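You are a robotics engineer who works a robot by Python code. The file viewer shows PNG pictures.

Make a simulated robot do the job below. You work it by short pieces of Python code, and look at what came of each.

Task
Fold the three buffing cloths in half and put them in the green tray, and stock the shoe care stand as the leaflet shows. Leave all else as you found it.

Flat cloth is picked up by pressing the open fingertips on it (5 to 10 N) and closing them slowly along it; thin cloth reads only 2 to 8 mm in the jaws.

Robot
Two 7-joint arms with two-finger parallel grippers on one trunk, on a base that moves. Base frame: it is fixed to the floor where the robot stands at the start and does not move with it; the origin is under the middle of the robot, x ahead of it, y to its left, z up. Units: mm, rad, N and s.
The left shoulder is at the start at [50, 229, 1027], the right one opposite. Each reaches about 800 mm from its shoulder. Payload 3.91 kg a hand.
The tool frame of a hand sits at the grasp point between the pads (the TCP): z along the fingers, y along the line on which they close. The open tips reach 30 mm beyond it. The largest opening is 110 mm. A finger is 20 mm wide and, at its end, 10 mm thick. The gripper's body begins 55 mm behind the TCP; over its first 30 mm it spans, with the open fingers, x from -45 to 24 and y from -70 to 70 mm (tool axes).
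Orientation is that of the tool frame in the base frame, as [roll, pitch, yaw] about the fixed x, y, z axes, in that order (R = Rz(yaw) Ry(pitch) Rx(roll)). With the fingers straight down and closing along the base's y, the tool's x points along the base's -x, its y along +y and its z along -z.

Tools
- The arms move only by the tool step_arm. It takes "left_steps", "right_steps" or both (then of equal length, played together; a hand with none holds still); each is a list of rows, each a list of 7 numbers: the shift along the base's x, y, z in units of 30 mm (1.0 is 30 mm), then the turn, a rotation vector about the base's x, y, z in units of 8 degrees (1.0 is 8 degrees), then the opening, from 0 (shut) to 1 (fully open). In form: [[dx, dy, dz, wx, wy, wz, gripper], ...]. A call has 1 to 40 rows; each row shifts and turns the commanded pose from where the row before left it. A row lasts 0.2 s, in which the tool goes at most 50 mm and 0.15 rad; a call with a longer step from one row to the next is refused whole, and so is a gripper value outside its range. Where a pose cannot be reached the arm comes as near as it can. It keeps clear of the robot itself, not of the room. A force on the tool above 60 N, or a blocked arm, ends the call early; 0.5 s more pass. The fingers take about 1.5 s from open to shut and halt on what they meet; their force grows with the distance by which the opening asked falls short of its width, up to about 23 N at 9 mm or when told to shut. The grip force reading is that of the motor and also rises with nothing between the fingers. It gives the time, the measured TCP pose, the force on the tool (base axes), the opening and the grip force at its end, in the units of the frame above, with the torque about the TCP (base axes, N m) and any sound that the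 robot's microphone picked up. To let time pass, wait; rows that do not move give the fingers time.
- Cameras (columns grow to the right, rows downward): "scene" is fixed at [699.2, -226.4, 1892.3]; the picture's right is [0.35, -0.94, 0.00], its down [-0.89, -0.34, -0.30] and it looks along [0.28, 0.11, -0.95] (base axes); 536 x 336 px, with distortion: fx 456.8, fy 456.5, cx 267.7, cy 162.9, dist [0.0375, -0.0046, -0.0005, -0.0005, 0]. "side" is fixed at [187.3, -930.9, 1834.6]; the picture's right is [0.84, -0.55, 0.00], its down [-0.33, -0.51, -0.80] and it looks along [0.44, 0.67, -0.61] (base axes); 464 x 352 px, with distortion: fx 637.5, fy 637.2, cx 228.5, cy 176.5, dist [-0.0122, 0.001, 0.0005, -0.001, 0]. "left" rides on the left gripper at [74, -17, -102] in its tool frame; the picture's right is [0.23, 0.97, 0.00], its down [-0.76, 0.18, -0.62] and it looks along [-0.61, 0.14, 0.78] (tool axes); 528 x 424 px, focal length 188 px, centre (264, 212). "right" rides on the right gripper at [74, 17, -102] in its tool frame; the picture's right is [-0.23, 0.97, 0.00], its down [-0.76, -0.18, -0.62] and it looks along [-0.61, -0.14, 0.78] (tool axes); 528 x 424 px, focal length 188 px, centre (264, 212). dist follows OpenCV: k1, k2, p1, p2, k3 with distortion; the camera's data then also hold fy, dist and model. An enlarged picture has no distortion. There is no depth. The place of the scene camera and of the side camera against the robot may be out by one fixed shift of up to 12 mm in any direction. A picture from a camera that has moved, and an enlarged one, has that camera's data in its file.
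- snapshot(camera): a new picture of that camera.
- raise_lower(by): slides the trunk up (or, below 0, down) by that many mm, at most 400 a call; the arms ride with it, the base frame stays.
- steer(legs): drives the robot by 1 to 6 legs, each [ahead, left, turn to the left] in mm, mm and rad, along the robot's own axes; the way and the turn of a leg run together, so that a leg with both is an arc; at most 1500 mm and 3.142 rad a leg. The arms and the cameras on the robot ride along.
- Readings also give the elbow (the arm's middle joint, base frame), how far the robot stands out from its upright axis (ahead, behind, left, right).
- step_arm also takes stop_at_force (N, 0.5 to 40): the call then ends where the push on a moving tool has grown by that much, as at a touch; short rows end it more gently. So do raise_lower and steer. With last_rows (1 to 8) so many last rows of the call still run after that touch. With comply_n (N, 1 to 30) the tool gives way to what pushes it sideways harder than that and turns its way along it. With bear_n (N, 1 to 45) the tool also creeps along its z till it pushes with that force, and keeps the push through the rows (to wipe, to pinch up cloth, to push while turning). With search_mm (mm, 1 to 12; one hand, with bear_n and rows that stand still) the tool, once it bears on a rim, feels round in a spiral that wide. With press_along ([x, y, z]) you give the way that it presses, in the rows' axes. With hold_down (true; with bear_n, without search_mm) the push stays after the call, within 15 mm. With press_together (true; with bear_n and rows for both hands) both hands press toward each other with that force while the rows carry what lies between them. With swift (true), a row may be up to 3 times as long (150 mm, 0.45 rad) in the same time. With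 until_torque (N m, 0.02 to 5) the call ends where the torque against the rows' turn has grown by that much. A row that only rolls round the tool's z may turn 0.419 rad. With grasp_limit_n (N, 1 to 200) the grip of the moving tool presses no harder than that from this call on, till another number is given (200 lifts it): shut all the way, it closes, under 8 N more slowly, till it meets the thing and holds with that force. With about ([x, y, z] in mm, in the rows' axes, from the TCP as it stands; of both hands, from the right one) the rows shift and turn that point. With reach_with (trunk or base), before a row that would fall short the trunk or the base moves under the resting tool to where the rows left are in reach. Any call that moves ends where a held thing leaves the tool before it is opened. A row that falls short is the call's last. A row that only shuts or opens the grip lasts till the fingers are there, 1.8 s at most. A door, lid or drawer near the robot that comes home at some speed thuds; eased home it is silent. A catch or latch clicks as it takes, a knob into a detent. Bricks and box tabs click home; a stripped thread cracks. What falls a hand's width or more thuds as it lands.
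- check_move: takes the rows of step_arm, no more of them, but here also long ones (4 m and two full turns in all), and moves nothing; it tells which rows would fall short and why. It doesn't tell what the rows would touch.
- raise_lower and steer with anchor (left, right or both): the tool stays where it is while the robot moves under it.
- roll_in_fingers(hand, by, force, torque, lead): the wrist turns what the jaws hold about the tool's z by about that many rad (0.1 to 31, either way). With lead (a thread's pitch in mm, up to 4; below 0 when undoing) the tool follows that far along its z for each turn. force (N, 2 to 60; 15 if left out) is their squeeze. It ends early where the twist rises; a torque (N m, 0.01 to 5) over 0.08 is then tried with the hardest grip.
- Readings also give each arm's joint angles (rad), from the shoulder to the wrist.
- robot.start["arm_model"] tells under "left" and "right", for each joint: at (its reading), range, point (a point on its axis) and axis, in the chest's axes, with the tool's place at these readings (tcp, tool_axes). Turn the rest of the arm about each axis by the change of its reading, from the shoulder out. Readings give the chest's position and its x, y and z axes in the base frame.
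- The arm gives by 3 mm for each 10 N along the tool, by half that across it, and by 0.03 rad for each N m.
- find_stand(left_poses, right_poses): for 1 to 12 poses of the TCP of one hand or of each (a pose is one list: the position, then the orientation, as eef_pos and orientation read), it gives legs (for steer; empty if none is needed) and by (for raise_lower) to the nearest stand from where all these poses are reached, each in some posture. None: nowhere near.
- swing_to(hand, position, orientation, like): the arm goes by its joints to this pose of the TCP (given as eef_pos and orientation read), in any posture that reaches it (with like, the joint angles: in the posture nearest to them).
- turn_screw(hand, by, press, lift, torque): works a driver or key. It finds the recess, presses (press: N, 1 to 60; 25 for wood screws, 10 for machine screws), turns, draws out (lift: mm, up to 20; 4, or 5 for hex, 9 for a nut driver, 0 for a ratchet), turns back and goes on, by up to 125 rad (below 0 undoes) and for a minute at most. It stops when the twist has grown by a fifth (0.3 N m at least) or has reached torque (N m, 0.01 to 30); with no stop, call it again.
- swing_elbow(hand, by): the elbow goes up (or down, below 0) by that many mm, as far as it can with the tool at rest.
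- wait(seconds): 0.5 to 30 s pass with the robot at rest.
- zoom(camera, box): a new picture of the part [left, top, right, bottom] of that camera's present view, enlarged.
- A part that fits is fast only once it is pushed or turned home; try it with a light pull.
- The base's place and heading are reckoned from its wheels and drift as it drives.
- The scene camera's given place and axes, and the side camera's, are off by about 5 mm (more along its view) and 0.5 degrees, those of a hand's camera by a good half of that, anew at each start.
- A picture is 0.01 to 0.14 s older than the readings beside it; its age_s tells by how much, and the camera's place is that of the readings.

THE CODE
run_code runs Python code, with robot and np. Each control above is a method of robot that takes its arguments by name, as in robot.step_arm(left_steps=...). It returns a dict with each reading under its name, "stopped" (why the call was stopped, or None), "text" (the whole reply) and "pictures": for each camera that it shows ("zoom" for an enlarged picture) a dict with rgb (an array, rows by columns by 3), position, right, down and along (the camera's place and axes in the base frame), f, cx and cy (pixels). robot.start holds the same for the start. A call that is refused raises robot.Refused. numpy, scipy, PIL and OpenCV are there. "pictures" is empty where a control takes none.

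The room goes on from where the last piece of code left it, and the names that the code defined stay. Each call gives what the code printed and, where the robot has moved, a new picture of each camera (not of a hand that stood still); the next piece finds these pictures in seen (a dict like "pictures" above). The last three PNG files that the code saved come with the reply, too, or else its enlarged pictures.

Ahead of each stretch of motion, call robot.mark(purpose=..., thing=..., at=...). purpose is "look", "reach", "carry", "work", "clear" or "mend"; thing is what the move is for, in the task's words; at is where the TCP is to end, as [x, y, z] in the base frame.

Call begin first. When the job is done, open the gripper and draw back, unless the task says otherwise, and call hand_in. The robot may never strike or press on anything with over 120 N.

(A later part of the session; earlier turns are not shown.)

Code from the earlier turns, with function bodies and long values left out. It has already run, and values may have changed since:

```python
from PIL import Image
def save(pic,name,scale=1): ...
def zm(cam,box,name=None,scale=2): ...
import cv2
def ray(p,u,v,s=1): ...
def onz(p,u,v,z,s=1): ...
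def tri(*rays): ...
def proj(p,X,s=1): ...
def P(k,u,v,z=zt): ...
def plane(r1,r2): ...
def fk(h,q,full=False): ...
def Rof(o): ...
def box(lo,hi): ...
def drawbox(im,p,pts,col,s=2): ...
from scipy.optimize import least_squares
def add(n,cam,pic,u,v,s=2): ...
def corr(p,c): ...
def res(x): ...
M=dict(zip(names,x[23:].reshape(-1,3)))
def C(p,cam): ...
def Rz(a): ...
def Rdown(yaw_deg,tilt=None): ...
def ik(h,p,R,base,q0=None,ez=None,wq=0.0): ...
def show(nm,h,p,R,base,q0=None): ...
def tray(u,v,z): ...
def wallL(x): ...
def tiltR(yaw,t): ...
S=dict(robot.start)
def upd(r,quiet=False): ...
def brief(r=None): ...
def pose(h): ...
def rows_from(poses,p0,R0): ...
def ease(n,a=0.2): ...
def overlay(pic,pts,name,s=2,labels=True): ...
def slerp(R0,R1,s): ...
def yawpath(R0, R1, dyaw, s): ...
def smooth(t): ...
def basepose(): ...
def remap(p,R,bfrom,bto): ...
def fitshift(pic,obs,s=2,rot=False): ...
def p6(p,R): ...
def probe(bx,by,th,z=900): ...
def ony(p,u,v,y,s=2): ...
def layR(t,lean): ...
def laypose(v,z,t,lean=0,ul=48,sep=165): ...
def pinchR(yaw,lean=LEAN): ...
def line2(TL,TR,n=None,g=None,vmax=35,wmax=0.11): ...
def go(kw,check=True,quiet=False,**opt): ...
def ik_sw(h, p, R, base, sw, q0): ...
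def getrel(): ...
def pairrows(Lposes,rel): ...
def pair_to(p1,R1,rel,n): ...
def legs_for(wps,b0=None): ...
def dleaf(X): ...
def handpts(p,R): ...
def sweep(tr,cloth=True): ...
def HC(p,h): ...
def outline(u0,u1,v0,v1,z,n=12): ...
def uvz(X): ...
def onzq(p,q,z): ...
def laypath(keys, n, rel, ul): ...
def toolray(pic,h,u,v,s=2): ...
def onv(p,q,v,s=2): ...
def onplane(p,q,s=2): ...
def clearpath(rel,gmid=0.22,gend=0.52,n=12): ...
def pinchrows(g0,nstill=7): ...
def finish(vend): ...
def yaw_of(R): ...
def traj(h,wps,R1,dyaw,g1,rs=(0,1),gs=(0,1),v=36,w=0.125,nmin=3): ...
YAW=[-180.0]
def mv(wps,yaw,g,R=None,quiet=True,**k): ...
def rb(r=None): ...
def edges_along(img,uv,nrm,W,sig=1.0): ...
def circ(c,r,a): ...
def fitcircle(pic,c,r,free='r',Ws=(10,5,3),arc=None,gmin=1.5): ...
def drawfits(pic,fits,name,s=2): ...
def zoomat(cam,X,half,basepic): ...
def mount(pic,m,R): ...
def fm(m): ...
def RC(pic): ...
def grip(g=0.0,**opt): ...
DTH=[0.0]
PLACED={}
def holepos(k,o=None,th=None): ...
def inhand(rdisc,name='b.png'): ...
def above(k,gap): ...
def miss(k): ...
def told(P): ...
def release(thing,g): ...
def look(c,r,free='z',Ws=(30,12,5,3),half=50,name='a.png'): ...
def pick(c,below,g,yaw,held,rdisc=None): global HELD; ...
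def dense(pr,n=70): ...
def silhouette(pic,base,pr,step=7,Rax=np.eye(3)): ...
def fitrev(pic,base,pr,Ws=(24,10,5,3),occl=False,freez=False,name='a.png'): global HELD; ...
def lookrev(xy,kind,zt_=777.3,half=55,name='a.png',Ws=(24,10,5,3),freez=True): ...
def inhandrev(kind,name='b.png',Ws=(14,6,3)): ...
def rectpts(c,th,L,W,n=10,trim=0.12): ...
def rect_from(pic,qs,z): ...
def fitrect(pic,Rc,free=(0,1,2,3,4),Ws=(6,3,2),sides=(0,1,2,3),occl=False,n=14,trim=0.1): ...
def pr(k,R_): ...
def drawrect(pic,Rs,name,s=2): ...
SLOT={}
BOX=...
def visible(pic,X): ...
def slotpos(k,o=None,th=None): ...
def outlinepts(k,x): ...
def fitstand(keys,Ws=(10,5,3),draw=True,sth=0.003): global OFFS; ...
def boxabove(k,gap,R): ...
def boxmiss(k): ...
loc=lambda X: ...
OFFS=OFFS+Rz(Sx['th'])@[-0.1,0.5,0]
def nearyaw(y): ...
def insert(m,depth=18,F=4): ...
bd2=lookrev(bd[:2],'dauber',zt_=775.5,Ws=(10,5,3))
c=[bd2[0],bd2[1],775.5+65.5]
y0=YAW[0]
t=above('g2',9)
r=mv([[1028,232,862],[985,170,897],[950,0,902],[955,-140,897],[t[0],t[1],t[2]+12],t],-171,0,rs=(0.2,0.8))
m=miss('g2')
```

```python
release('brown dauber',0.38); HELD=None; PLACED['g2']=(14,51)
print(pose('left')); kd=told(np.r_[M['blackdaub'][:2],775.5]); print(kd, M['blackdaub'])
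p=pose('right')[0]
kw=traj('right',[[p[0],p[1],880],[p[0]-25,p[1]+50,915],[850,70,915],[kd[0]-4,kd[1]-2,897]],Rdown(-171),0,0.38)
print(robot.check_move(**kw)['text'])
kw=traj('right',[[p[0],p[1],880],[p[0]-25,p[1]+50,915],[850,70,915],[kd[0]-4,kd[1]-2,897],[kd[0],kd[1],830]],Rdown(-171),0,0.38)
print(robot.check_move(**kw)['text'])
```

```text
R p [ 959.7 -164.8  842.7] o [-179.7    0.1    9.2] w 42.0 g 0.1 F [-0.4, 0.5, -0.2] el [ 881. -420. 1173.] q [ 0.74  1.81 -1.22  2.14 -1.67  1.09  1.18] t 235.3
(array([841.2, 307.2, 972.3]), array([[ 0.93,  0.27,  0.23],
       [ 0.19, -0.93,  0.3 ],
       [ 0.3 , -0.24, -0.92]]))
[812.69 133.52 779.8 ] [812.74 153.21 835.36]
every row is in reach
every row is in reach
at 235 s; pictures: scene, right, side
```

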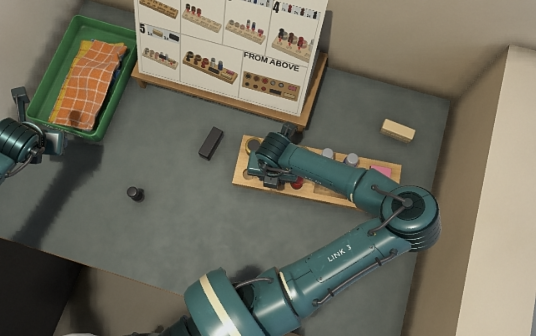

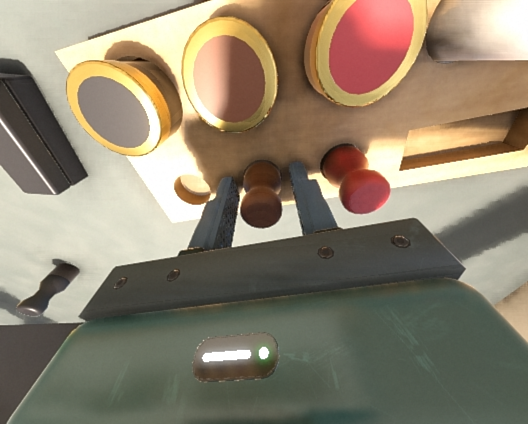

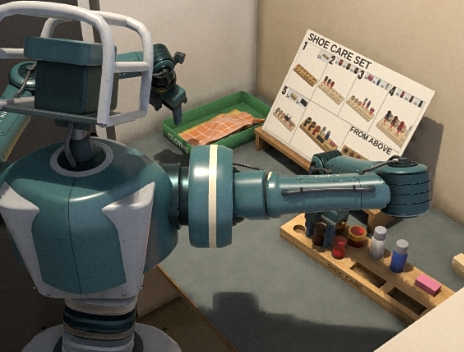

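```python
robot.mark(purpose='reach',thing='black dauber',at=[float(kd[0]),float(kd[1]),830.])
r=mv([[p[0],p[1],888],[p[0]-25,p[1]+50,915],[850,70,915],[kd[0]-3,kd[1]-3,897]],-171,0.38)
kd2=lookrev(kd[:2],'dauber',zt_=775.5); print(kd2)
```

```text
R p [810.1 130.5 896.9] o [179.9  -0.1   8.7] w 42.0 g 0.0 F [-0.3, -0.1, -0.2] el [ 937. -137. 1035.] q [ 1.16  0.71 -1.2   1.92 -1.83  1.76  1.93] t 238.8
fit [818.18 135.19 775.21] inl 0.80 82
[818.18 135.19 775.21]
at 239 s; pictures: scene, right, side, a.png
```

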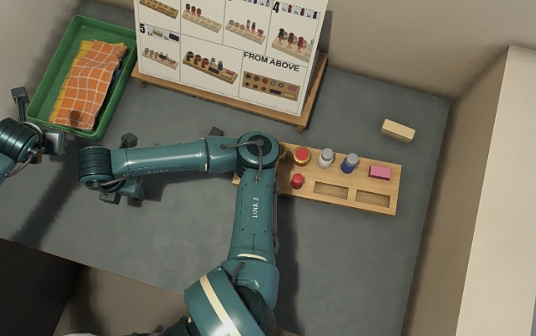

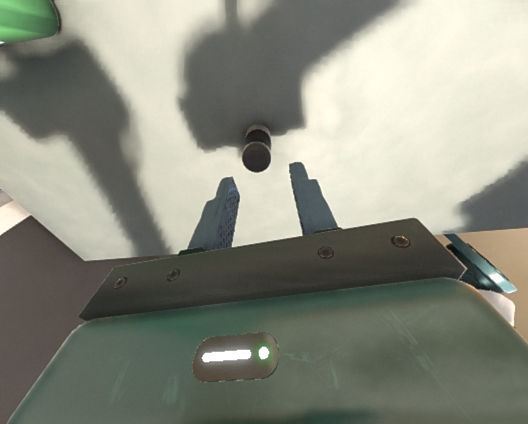

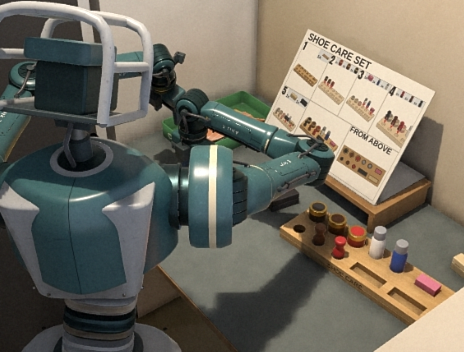

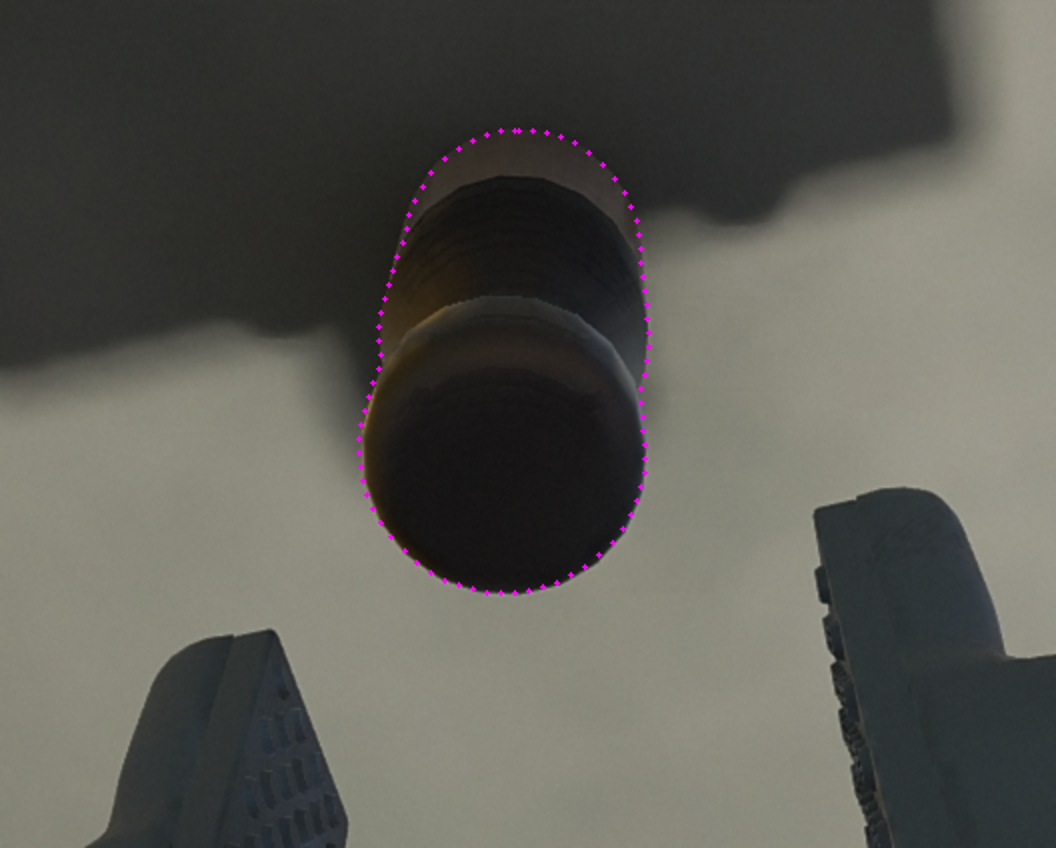

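```python
c=[kd2[0],kd2[1],775.5+65.5]
pick(c,41,0.38,-171,dict(r=14,h=65.5)); inhandrev('dauber')
assert 25<S['right']['opening']<29 if isinstance(S.get('right'),dict) and 'opening' in S['right'] else True
print(HELD)
```

```text
R p [818.7 135.1 829.3] o [179.9   0.    8.8] w 42.0 g 0.0 F [0.0, 0.2, -0.4] el [ 929. -144. 1010.] q [ 1.06  0.7  -1.26  1.83 -1.95  1.63  1.86] t 240.0
R p [818.4 135.1 830.3] o [179.9   0.    8.8] w 26.6 g 23.2 F [-0.1, -0.1, -0.5] el [ 929. -144. 1010.] q [ 1.06  0.7  -1.26  1.83 -1.95  1.63  1.86] t 240.8
fit [817.02 134.05 774.06] inl 0.78 36
in tool [-1.52  0.73 -9.26]
{'r': 14, 'h': 65.5, 'c': array([-1.52,  0.73, -9.26])}
at 241 s; pictures: scene, right, side, b.png
```

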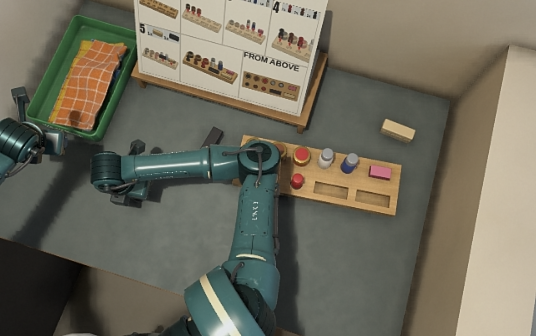

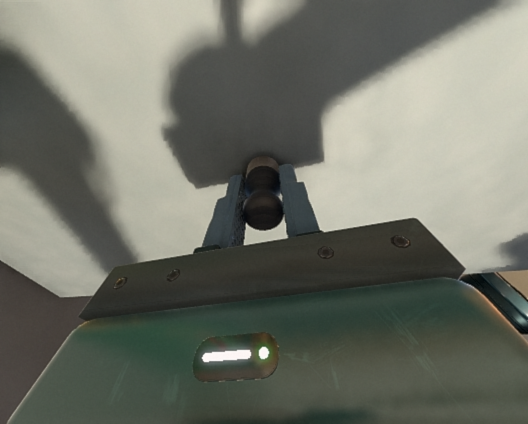

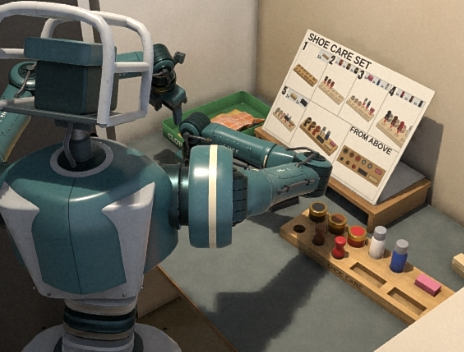

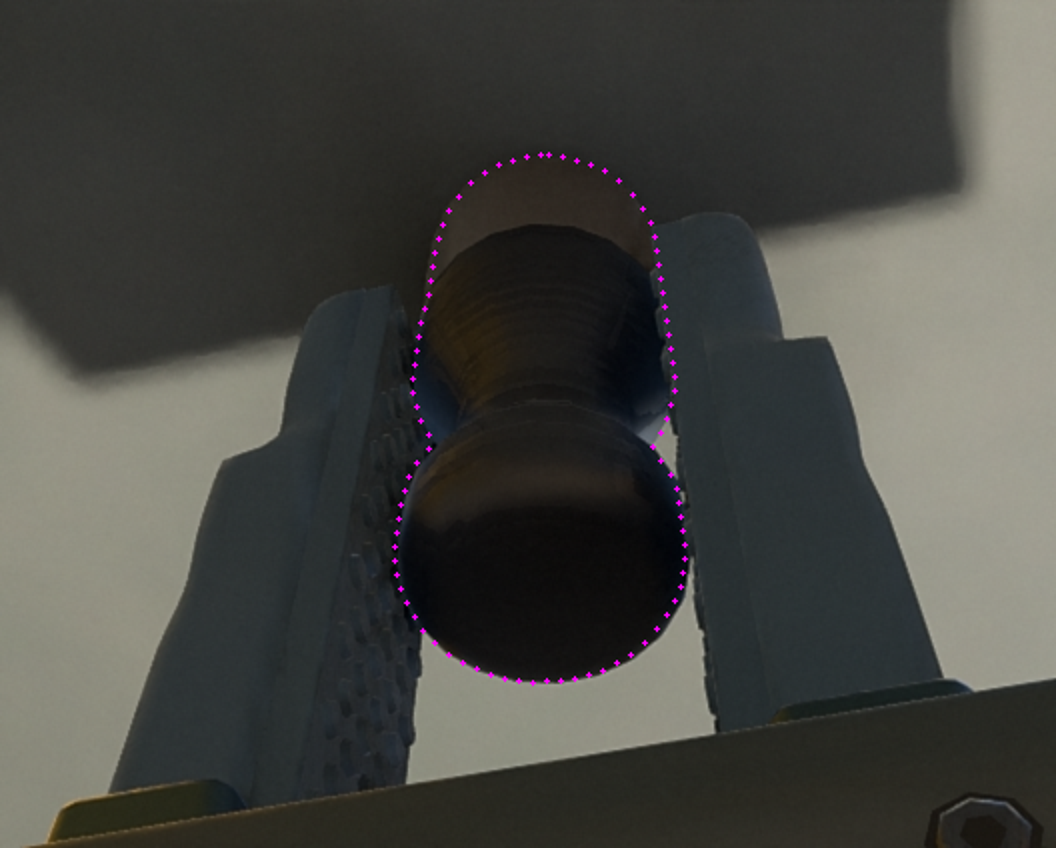

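```python
t=above('g1',9); print(t)
robot.mark(purpose='carry',thing='black dauber',at=[float(x) for x in t-[0,0,27]])
r=mv([[822,128,860],[870,40,890],[940,-85,890],[t[0],t[1],t[2]+10],t],-171,0)
if r is not None and not r['stopped']:
    pics=fitstand(['g1'],Ws=(14,8,4,3)); print(miss('g1')); inhandrev('dauber',Ws=(8,5,3)); print(miss('g1'))
```

```text
[ 953.97 -104.65  870.89]
R p [ 953.1 -104.5  870.8] o [-179.8   -0.1    9.2] w 26.6 g 23.2 F [-0.2, 0.0, -0.7] el [ 906. -393. 1135.] q [ 0.88  1.64 -1.14  2.14 -1.68  1.33  1.32] t 243.8
stand offs [ -7.61 -24.52   2.29] th -1.36 [('g1', 40, 0.93, -0.01)]
[  0.99  -0.48 -10.91]
fit [ 951.68 -104.99  814.39] inl 0.77 35
in tool [-1.59  0.46 -9.1 ]
[  1.1   -0.74 -10.75]
at 244 s; pictures: scene, right, side, a.png, b.png
```

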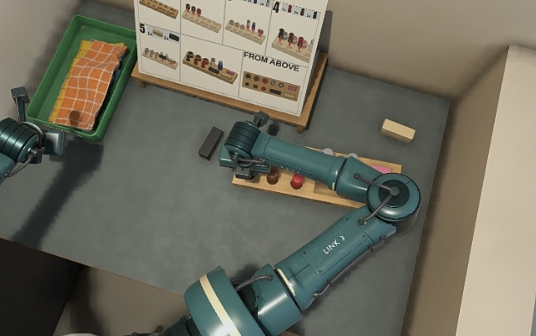

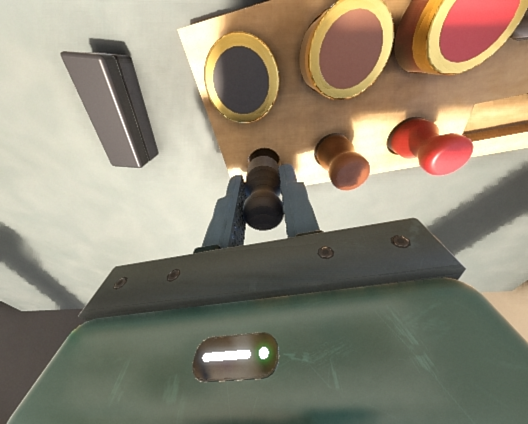

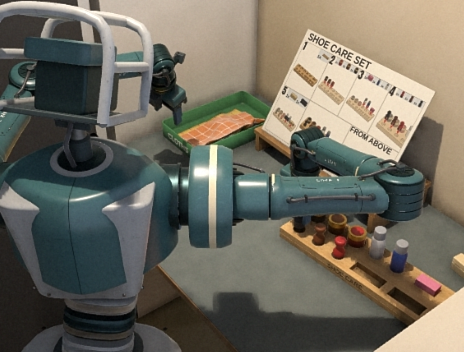

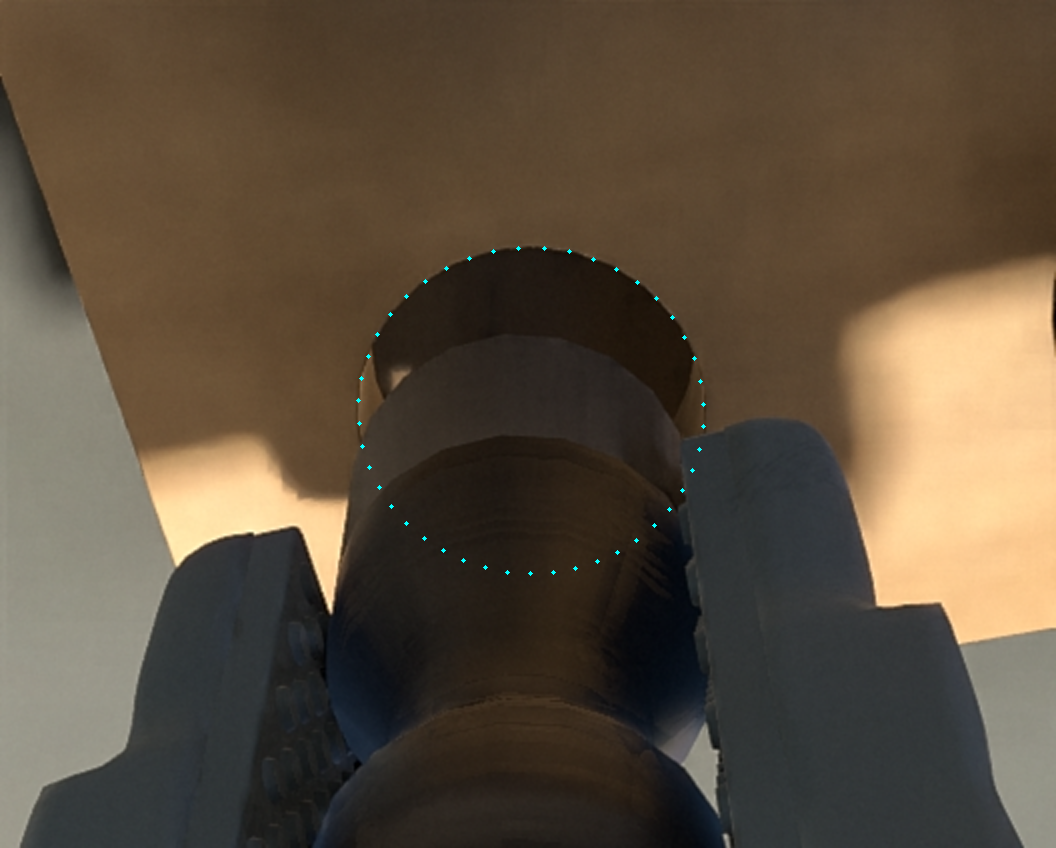

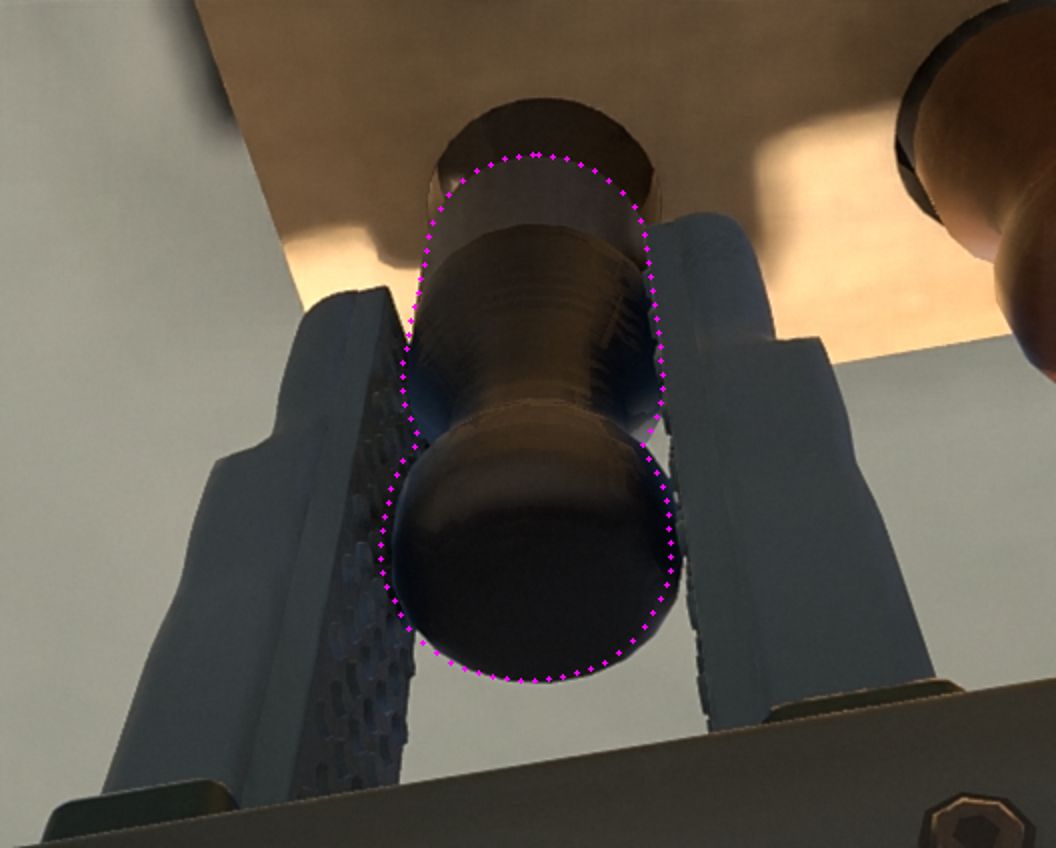

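```python
print(BOX); kb=told(np.r_[BOX['black']['c'][:2],811.]); print(kb)
qb1=RC(zoomat('right',[kb[0],kb[1],800],85,RC(robot.snapshot(camera='right')['pictures']['right'])))
m=miss('g1'); m[0]+=0.45; m[2]+=1.9; print(m)
robot.mark(purpose='carry',thing='black dauber',at=[float(x) for x in pose('right')[0]+[m[0],m[1],-27]])
d=insert(m,depth=21)
qb2=RC(zoomat('right',[kb[0],kb[1],800],95,RC(robot.snapshot(camera='right')['pictures']['right'])))
Image.fromarray(qb1['rgb']).resize((1056,848)).save('a.png'); Image.fromarray(qb2['rgb']).resize((1056,848)).save('b.png')
```

```text
{'pink': {'c': array([1262.76, -286.72,  803.  ]), 'th': np.float64(1.108846085076446), 'L': np.float64(48.15914609218907), 'W': np.float64(26.587992363748455)}, 'tan': {'c': array([1200.61, -394.36,  806.  ]), 'th': np.float64(1.525737056381551), 'L': np.float64(79.03843357078462), 'W': np.float64(28.63801884187253)}, 'black': {'c': array([1001.8 ,   36.71,  806.  ]), 'th': np.float64(-0.12182509115830575), 'L': np.float64(78.15631713733976), 'W': np.float64(25.259209039045)}}
[999.14  12.44 813.29]
[ 1.55 -0.74 -8.85]
stopped
R p [ 955.7 -105.1  844.2] o [-179.8   -0.2    9.3] w 26.6 g 22.9 F [-0.1, -0.1, 0.6] el [ 910. -388. 1128.] q [ 0.83  1.61 -1.18  2.11 -1.73  1.26  1.32] t 246.1
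depth below rim 17.8
at 246 s; pictures: scene, right, side, a.png, b.png
```

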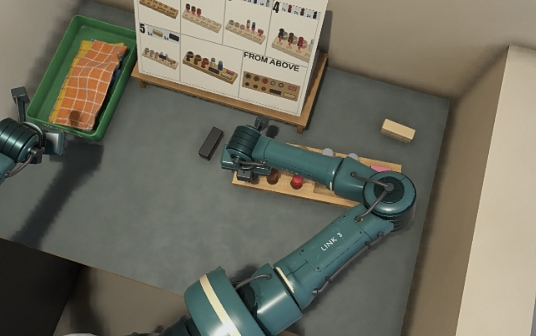

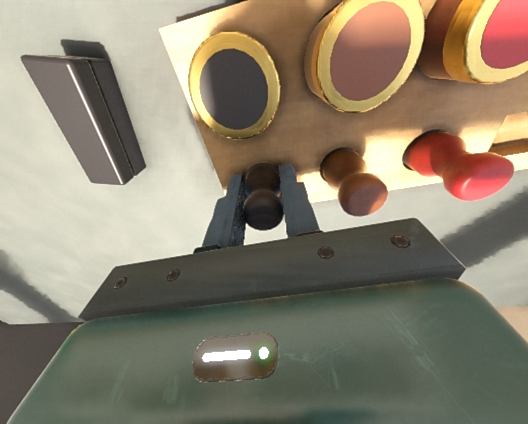

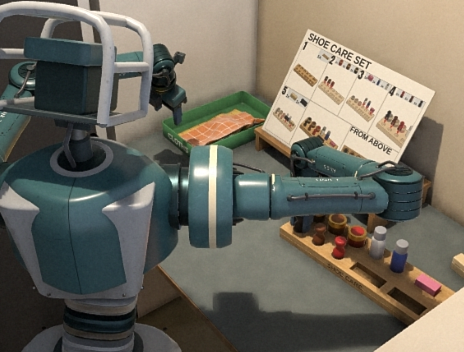

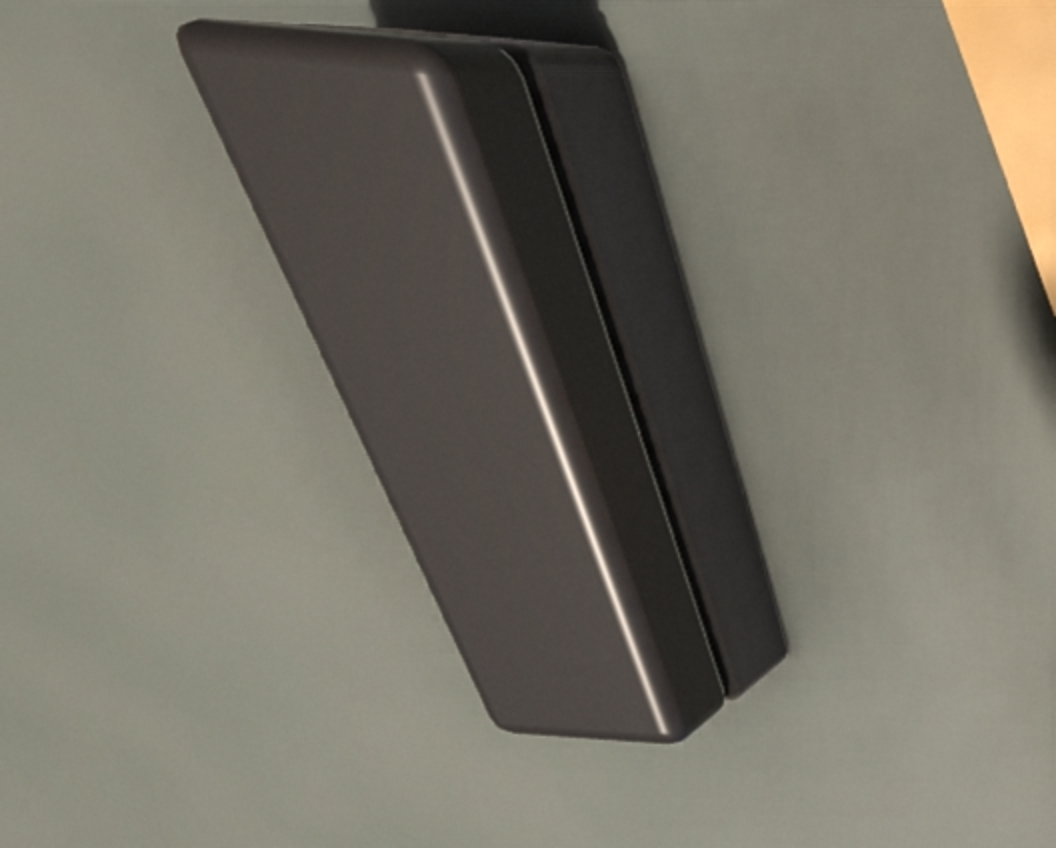

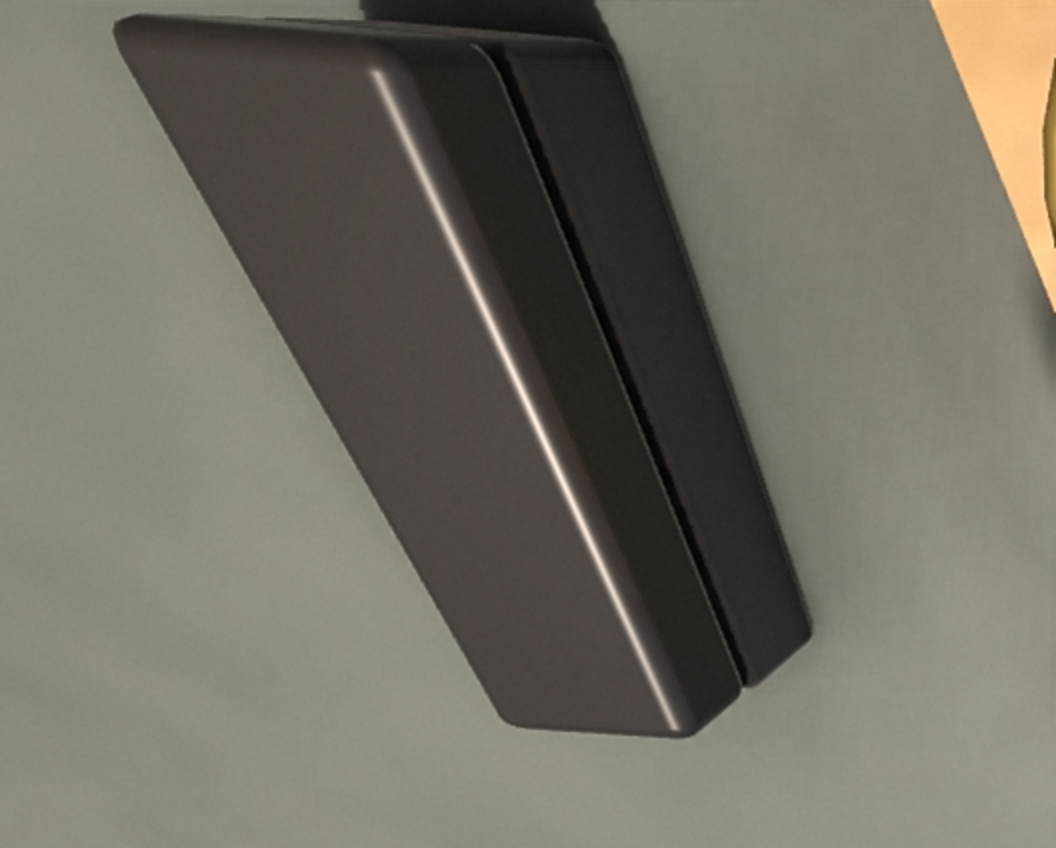

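```python
from scipy.spatial import ConvexHull
_d=np.array([[np.cos(a)*np.cos(b),np.sin(a)*np.cos(b),np.sin(b)] for a in np.radians(np.arange(0,360,22.5)) for b in np.radians(np.arange(-90,91,22.5))])
def rboxpts(L,W,z0,z1,r):
    sg=np.sign(np.round(_d,6)); out=[]
    for sx in(-1,1):
        for sy in(-1,1):
            for sz in(-1,1):
                k=(sg[:,0]*sx>=0)&(sg[:,1]*sy>=0)&(sg[:,2]*sz>=0)
                out.append(np.array([sx*(L/2-r),sy*(W/2-r),(z1-r) if sz>0 else (z0+r)])+r*_d[k])
    return np.vstack(out)
def brushparts(s):
    L,W,h,hw,rf,dl,rb_=s
    return [rboxpts(L,W,-hw,0,rf),rboxpts(L-2*dl,W-2*dl,-h,-hw+1,rb_)]
def hullpoly(pic,X):
    uv=proj(pic,X); h=ConvexHull(uv); return uv[h.vertices],X[h.vertices],h.equations
def sdist(eqs,e): return np.min([(e@q[:,:2].T+q[:,2]).max(1) for q in eqs],axis=0)
def brushsil(pic,c,Rb,s,step=7):
    H=[hullpoly(pic,c+P@Rb.T) for P in brushparts(s)]; cn=[];nn=[];XX=[]
    for i,(uv,X,eq) in enumerate(H):
        for a in range(len(uv)):
            b=(a+1)%len(uv); L_=np.linalg.norm(uv[b]-uv[a])
            if L_<10: continue
            for t in np.arange(3,L_-3,step)/L_:
                q=uv[a]+t*(uv[b]-uv[a]); d=(uv[b]-uv[a])/L_
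                if sdist([H[1-i][2]],q[None])[0]<-0.2: continue
                cn.append(q); nn.append([d[1],-d[0]]); XX.append(X[a]+t*(X[b]-X[a]))
    return np.array(cn),np.array(nn),np.array(XX)
def fitbrush(pics,c,th,s,free,Ws=(24,10,5,3),occl=False,zsig=2.0,tilt=None,names=('a.png','b.png')):
    """x: cx,cy,cz,th,tx,ty, L,W,h,hw,rf,dl,rb"""
    global HELD
    x=np.r_[c,th,0,0,s].astype(float); x0=x.copy(); free=list(free)
    from scipy.spatial.transform import Rotation as Ro
    RB=lambda x: Rz(x[3])@Ro.from_rotvec([x[4],x[5],0]).as_matrix()
    sig=np.array([1e3,1e3,zsig,1e3,tilt or 1e-3,tilt or 1e-3,3,3,3,3,1,1,1])
    for W in Ws:
        data=[]
        for pic in pics:
            cn,n,X=brushsil(pic,x[:3],RB(x),x[6:])
            if occl:
                hh=HELD; HELD=None; vis=visible(pic,X); HELD=hh; cn,n=cn[vis],n[vis]
            e,g=edges_along(pic['rgb'],cn,n,W); data.append((pic,e[g>1.2]))
        def f(y):
            z=x.copy(); z[free]=y
            return np.r_[np.concatenate([sdist([hullpoly(pic,z[:3]+P@RB(z).T)[2] for P in brushparts(z[6:])],e) for pic,e in data]),((z-x0)/sig)[free]]
        r=least_squares(f,x[free],loss='cauchy',f_scale=max(1,W/5),diff_step=None,x_scale=np.array([1,1,1,.02,.02,.02]+[1]*7)[free]); x[free]=r.x
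    for pic,nm in zip(pics,names):
        im=pic['rgb'].copy()
        for u,v in brushsil(pic,x[:3],RB(x),x[6:])[0]: cv2.circle(im,(int(round(u)),int(round(v))),1,(255,0,255),-1)
        Image.fromarray(im).resize((im.shape[1]*2,im.shape[0]*2),Image.BICUBIC).save(nm)
    print('brush c',x[:3],'th %.2f'%np.degrees(x[3]),'tilt',np.degrees(x[4:6]),'shape',x[6:],'inl %.2f'%np.mean(np.abs(r.fun)<1),len(r.fun))
    return x,RB(x)
sB=[80,28,34,15,3,1,1.5]
for q,px in[(qb1,[(180,25),(455,50),(685,742),(498,730)])]:
    Rc=rect_from(q,px,811.); print(Rc)
xb,Rb_=fitbrush([qb1,qb2],Rc['c'],np.radians(-8),sB,free=[0,1,3],Ws=(30,15))
xb,Rb_=fitbrush([qb1,qb2],xb[:3],xb[3],sB,free=[0,1,2,3,6,7,8,9,10,11],Ws=(12,6,3))
```

```text
{'c': array([999.46,  11.69, 811.  ]), 'th': np.float64(-1.705056173575596), 'L': np.float64(27.31880735343884), 'W': np.float64(78.3239584454125)}
brush c [999.86  13.52 811.  ] th -7.29 tilt [0. 0.] shape [80.  28.  34.  15.   3.   1.   1.5] inl 0.25 261
brush c [999.61  13.38 811.1 ] th -7.78 tilt [0. 0.] shape [79.52 26.61 37.16 15.    1.13 -0.32  1.5 ] inl 0.97 311
at 246 s; pictures: a.png, b.png
```

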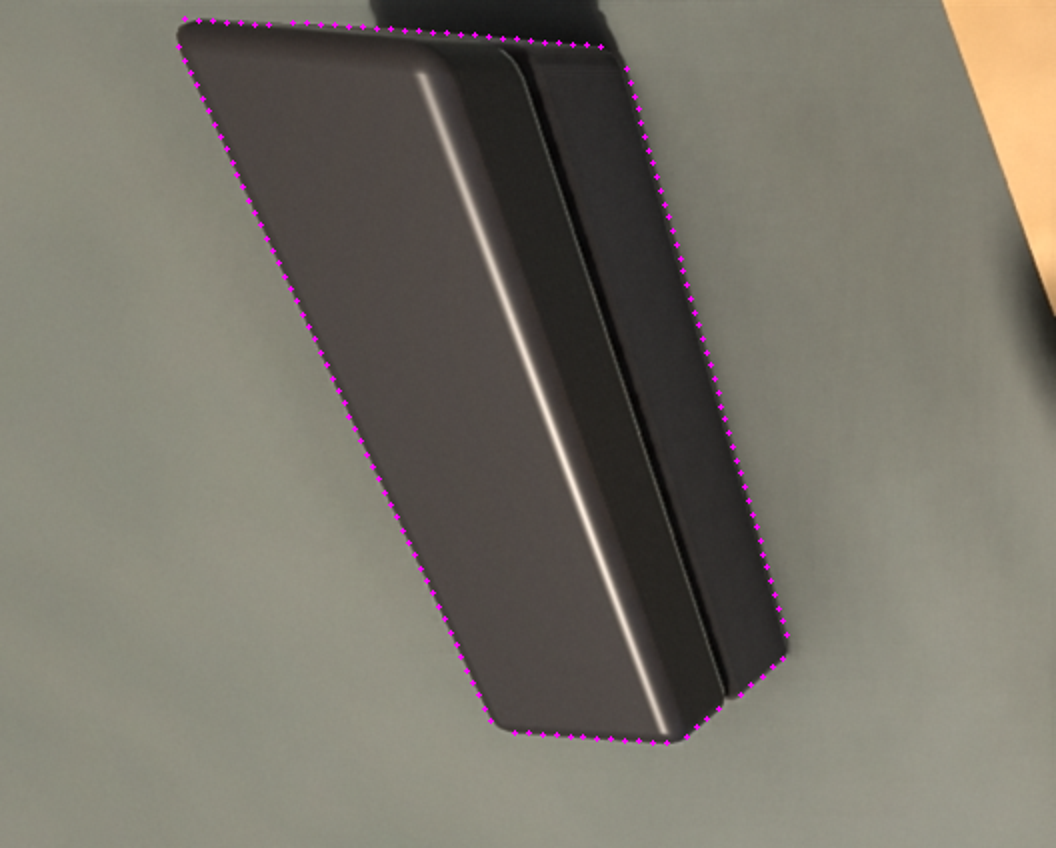

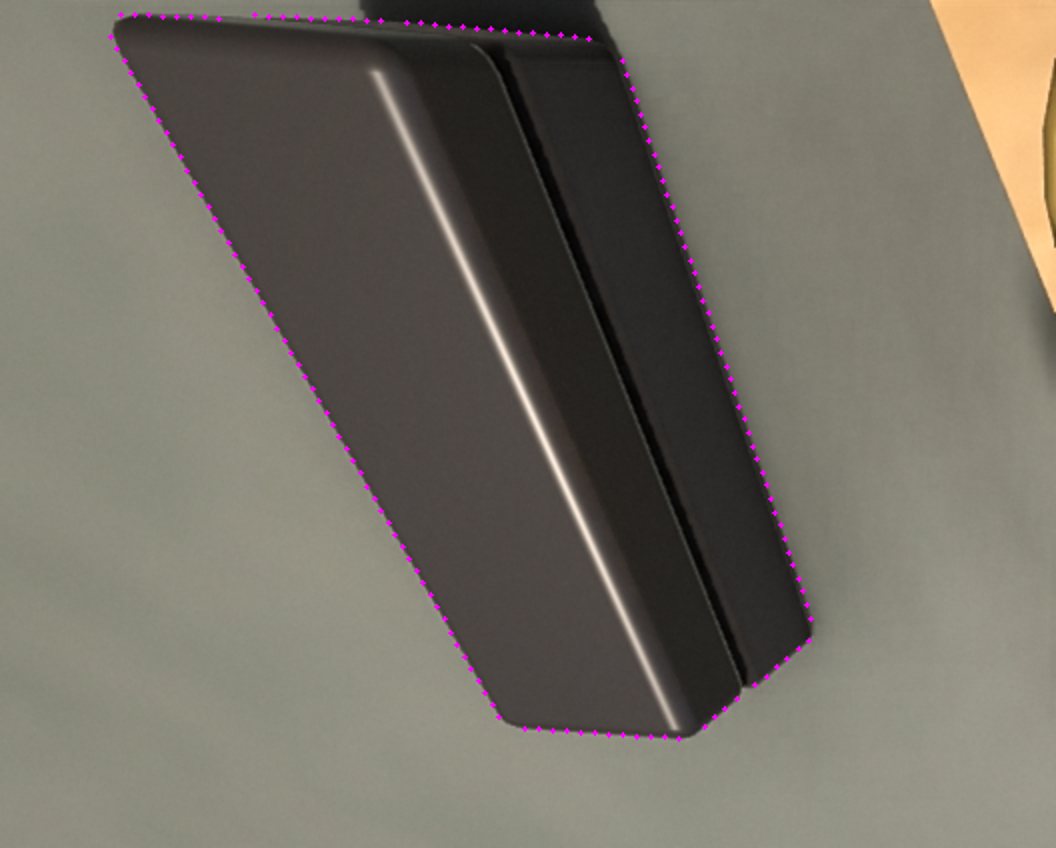

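```python
release('black dauber',0.38); HELD=None; PLACED['g1']=(14,51)
p=pose('right')[0]; t=np.array([xb[0],xb[1],811.3-15+30])
robot.mark(purpose='reach',thing='black brush',at=[float(x) for x in t])
r=mv([[p[0],p[1],889],[p[0]+18,p[1]+50,903],[t[0],t[1]-3,878],[t[0],t[1],855],t],-187.8,0.42,rs=(0.2,0.75),gs=(0.3,0.7),v=30)
if r is not None and not r['stopped']:
    q3=RC(zoomat('right',[t[0]+5,t[1],803],105,RC(robot.snapshot(camera='right')['pictures']['right'])))
    x3,R3=fitbrush([q3],xb[:3],xb[3],xb[6:],free=[0,1,2,3],Ws=(16,8,3),occl=True,zsig=1.0)
```

```text
R p [ 955.7 -105.2  844.2] o [-179.8   -0.2    9.3] w 41.5 g 0.1 F [0.0, 0.1, -0.1] el [ 910. -388. 1128.] q [ 0.83  1.61 -1.18  2.11 -1.73  1.26  1.32] t 246.6
R p [999.2  13.8 825.7] o [180.    0.4  -7.7] w 45.8 g 0.0 F [0.0, 0.1, -0.4] el [ 944. -280. 1046.] q [ 0.9   1.15 -1.06  1.7  -1.84  1.49  1.58] t 249.2
brush c [996.78  12.97 813.09] th -7.70 tilt [0. 0.] shape [79.52 26.61 37.16 15.    1.13 -0.32  1.5 ] inl 0.82 87
at 249 s; pictures: scene, right, side, a.png
```

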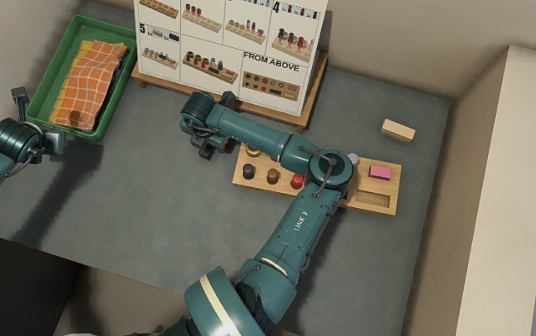

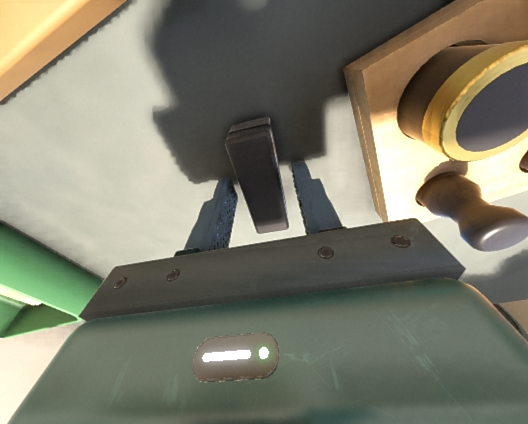

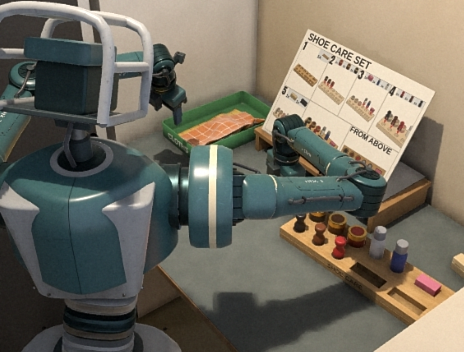

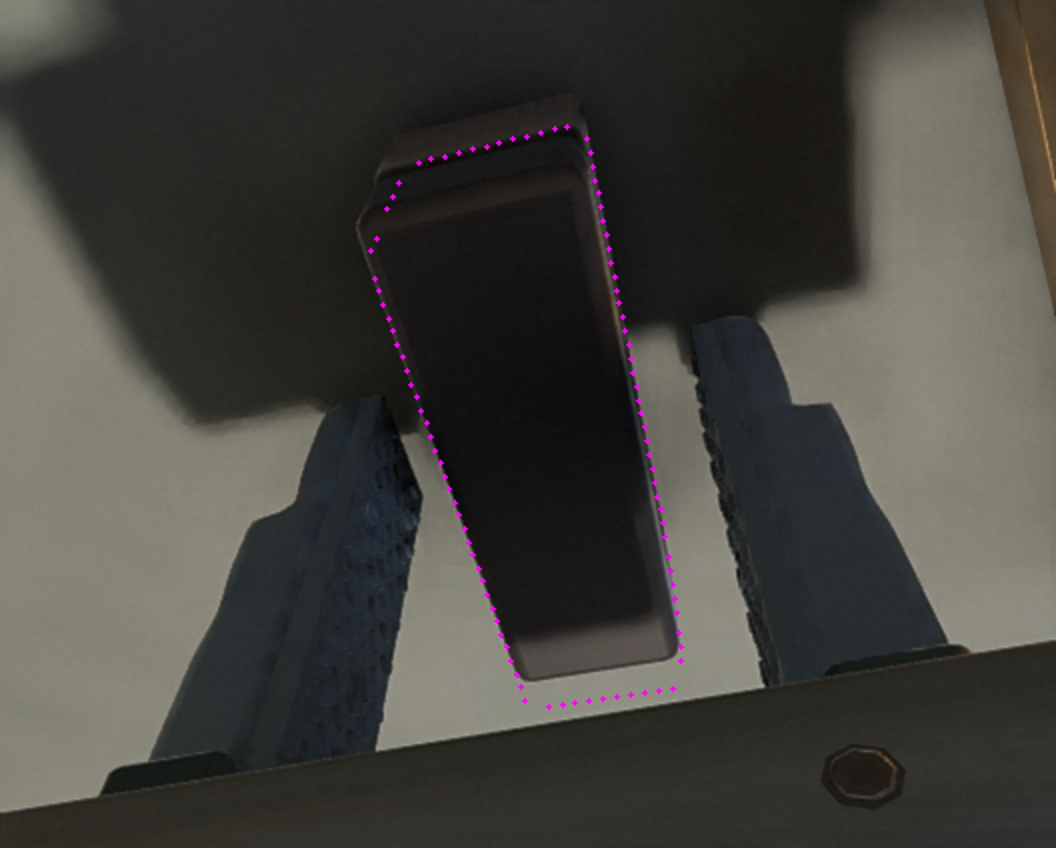

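```python
grip(0)
q3=RC(zoomat('right',[t[0]+5,t[1],803],105,RC(robot.snapshot(camera='right')['pictures']['right'])))
sB=[80,27.5,36,15,2.5,0,2]
x3,R3=fitbrush([q3],np.array([1002.2,12.6,812.]),xb[3],sB,free=[0,1,2,3],Ws=(6,4,3),occl=True,zsig=1.0)
```

```text
R p [999.2  13.7 826.6] o [180.    0.4  -7.7] w 27.4 g 22.9 F [-0.1, 0.6, -0.1] el [ 944. -280. 1046.] q [ 0.9   1.15 -1.06  1.7  -1.83  1.49  1.58] t 250.0
brush c [1001.09   12.15  813.52] th -7.00 tilt [0. 0.] shape [80.  27.5 36.  15.   2.5  0.   2. ] inl 0.93 54
at 250 s; pictures: scene, right, side, a.png
```

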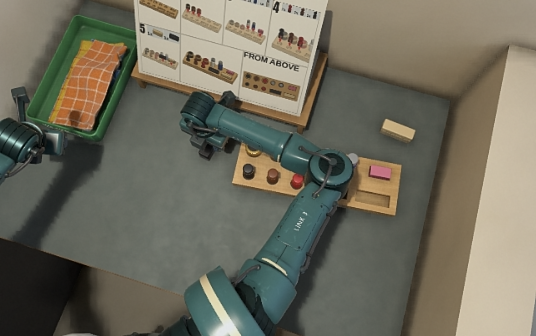

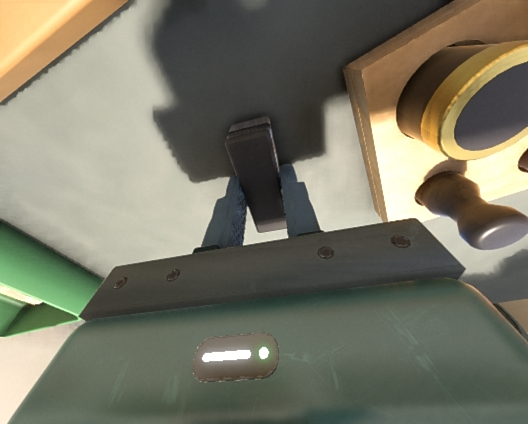

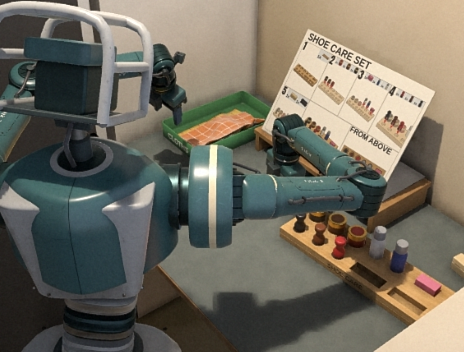

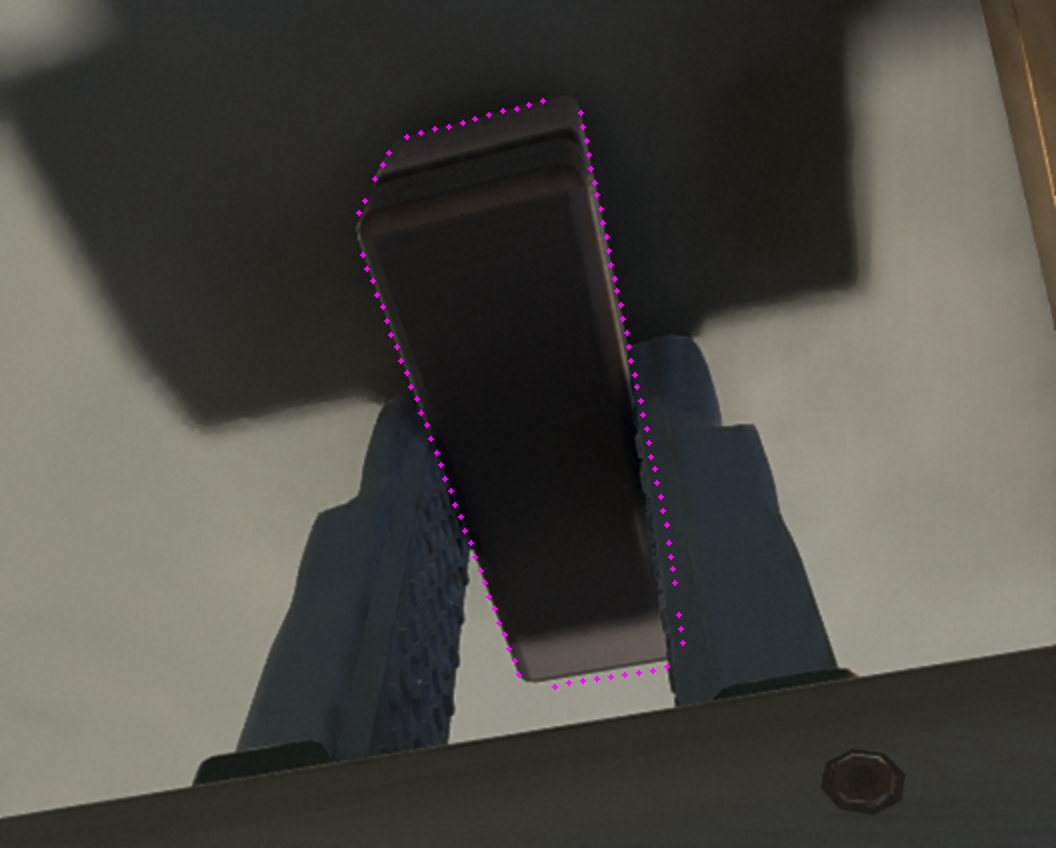

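```python
_vis0=visible
def visible(pic,X):
    p,R=pose('right'); O=np.array(pic['position']); t=np.linspace(0.02,0.99,110)
    Q=O[None,None]+(X[:,None]-O)*t[None,:,None]; T_=(Q-p)@R; w=S['right_width']/2; x,y,z=T_[...,0],np.abs(T_[...,1]),T_[...,2]
    hit=((np.abs(x)<13)&(y>w-2)&(y<w+16)&(z<33)&(z>-60))|((x<22)&(x>-48)&(y<74)&(z<-52)&(z>-130))
    if HELD is not None:
        c=HELD['c']; B=(T_-c)@HELD['Rb']; hit|=(np.abs(B[...,0])<HELD['L']/2+0.5)&(np.abs(B[...,1])<HELD['W']/2+0.5)&(B[...,2]<1)&(B[...,2]>-HELD['h']-1)
    for k,(r_,h_) in PLACED.items():
        if k in SLOT:
            R_=slotpos(k); B=(Q-R_['c'])@Rz(R_['th']); hit|=(np.abs(B[...,0])<R_['L']/2+1)&(np.abs(B[...,1])<R_['W']/2+1)&(B[...,2]<h_+2)
        else:
            c=holepos(k); hit|=(np.hypot(Q[...,0]-c[0],Q[...,1]-c[1])<r_+2)&(Q[...,2]<c[2]+h_+2)
    return ~hit.any(1)
sB=[80,28,36,15,2.5,0,2]
x3,R3=fitbrush([q3],np.array([1002.2,12.6,812.]),xb[3],sB,free=[0,1,2,3],Ws=(6,4,3),occl=True,zsig=1.0,names=('c.png',))
p,R=pose('right'); HELD=dict(c=R.T@(x3[:3]-p),Rb=R.T@R3,L=80,W=28,h=36); print(HELD)
OFFS[2]=4.2; OFFS[0]=-8.0; DTH[0]=np.radians(-1.25)
yw=np.degrees(slotpos('s1')['th'])-180+(yaw_of(R)-np.degrees(x3[3])+90)%180-90 if False else np.degrees(slotpos('s1')['th'])-180
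t=boxabove('s1',11,Rdown(yw)); print(yw,t,slotpos('s1'))
robot.mark(purpose='carry',thing='black brush',at=[float(x) for x in t-[0,0,26]])
r=mv([[997,13,870],[985,-40,918],[976,-180,925],[t[0]-2,t[1]+8,915],[t[0],t[1],t[2]+18],t],yw,0,rs=(0.1,0.68))
if r is not None and not r['stopped']:
    p,R=pose('right'); q4=RC(zoomat('right',p+R@(HELD['c']+[8,0,15]),105,RC(robot.snapshot(camera='right')['pictures']['right'])))
    Rw=R@HELD['Rb']; x4,R4=fitbrush([q4],p+R@HELD['c'],np.arctan2(Rw[1,0],Rw[0,0]),sB,free=[0,1,2,3],Ws=(5,3),occl=True,zsig=1.0,names=('b.png',))
    print('in tool',R.T@(x4[:3]-p))
    pics=fitstand(['s1'],Ws=(10,5,3)); print(boxmiss('s1'))
```

```text
brush c [1000.76   12.5   811.64] th -7.01 tilt [0. 0.] shape [80.  28.  36.  15.   2.5  0.   2. ] inl 0.95 60
{'c': array([ 1.82,  0.97, 14.95]), 'Rb': array([[ 1.  , -0.01, -0.01],
       [-0.01, -1.  ,  0.  ],
       [-0.01, -0.  , -1.  ]]), 'L': 80, 'W': 28, 'h': 36}
-82.05 [ 979.9  -311.16  867.52] {'c': array([ 980.55, -308.99,  805.57]), 'th': np.float64(1.7095500023284458), 'L': np.float64(83.11501760986468), 'W': np.float64(30.673869286619762), 'inl': 1.0, 'n': array([14, 14, 14, 14])}
R p [ 980.6 -311.7  867.7] o [-179.9   -0.1   97.7] w 27.4 g 23.1 F [0.0, -0.2, -0.4] el [ 788. -480. 1215.] q [ 0.99  2.18 -1.56  2.05 -1.48  1.01 -0.91] t 256.6
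brush c [ 980.14 -311.4   849.87] th 98.35 tilt [0. 0.] shape [80.  28.  36.  15.   2.5  0.   2. ] inl 0.61 59
in tool [ 0.32 -0.39 17.83]
stand offs [-50.22 -30.1    4.2 ] th -1.25 [('s1', 1, 1.0, 0.0)]
(array([-42.84,  -5.13, -11.18]), np.float64(-0.4615047748927452))
at 257 s; pictures: scene, right, side, c.png, b.png, a.png
```

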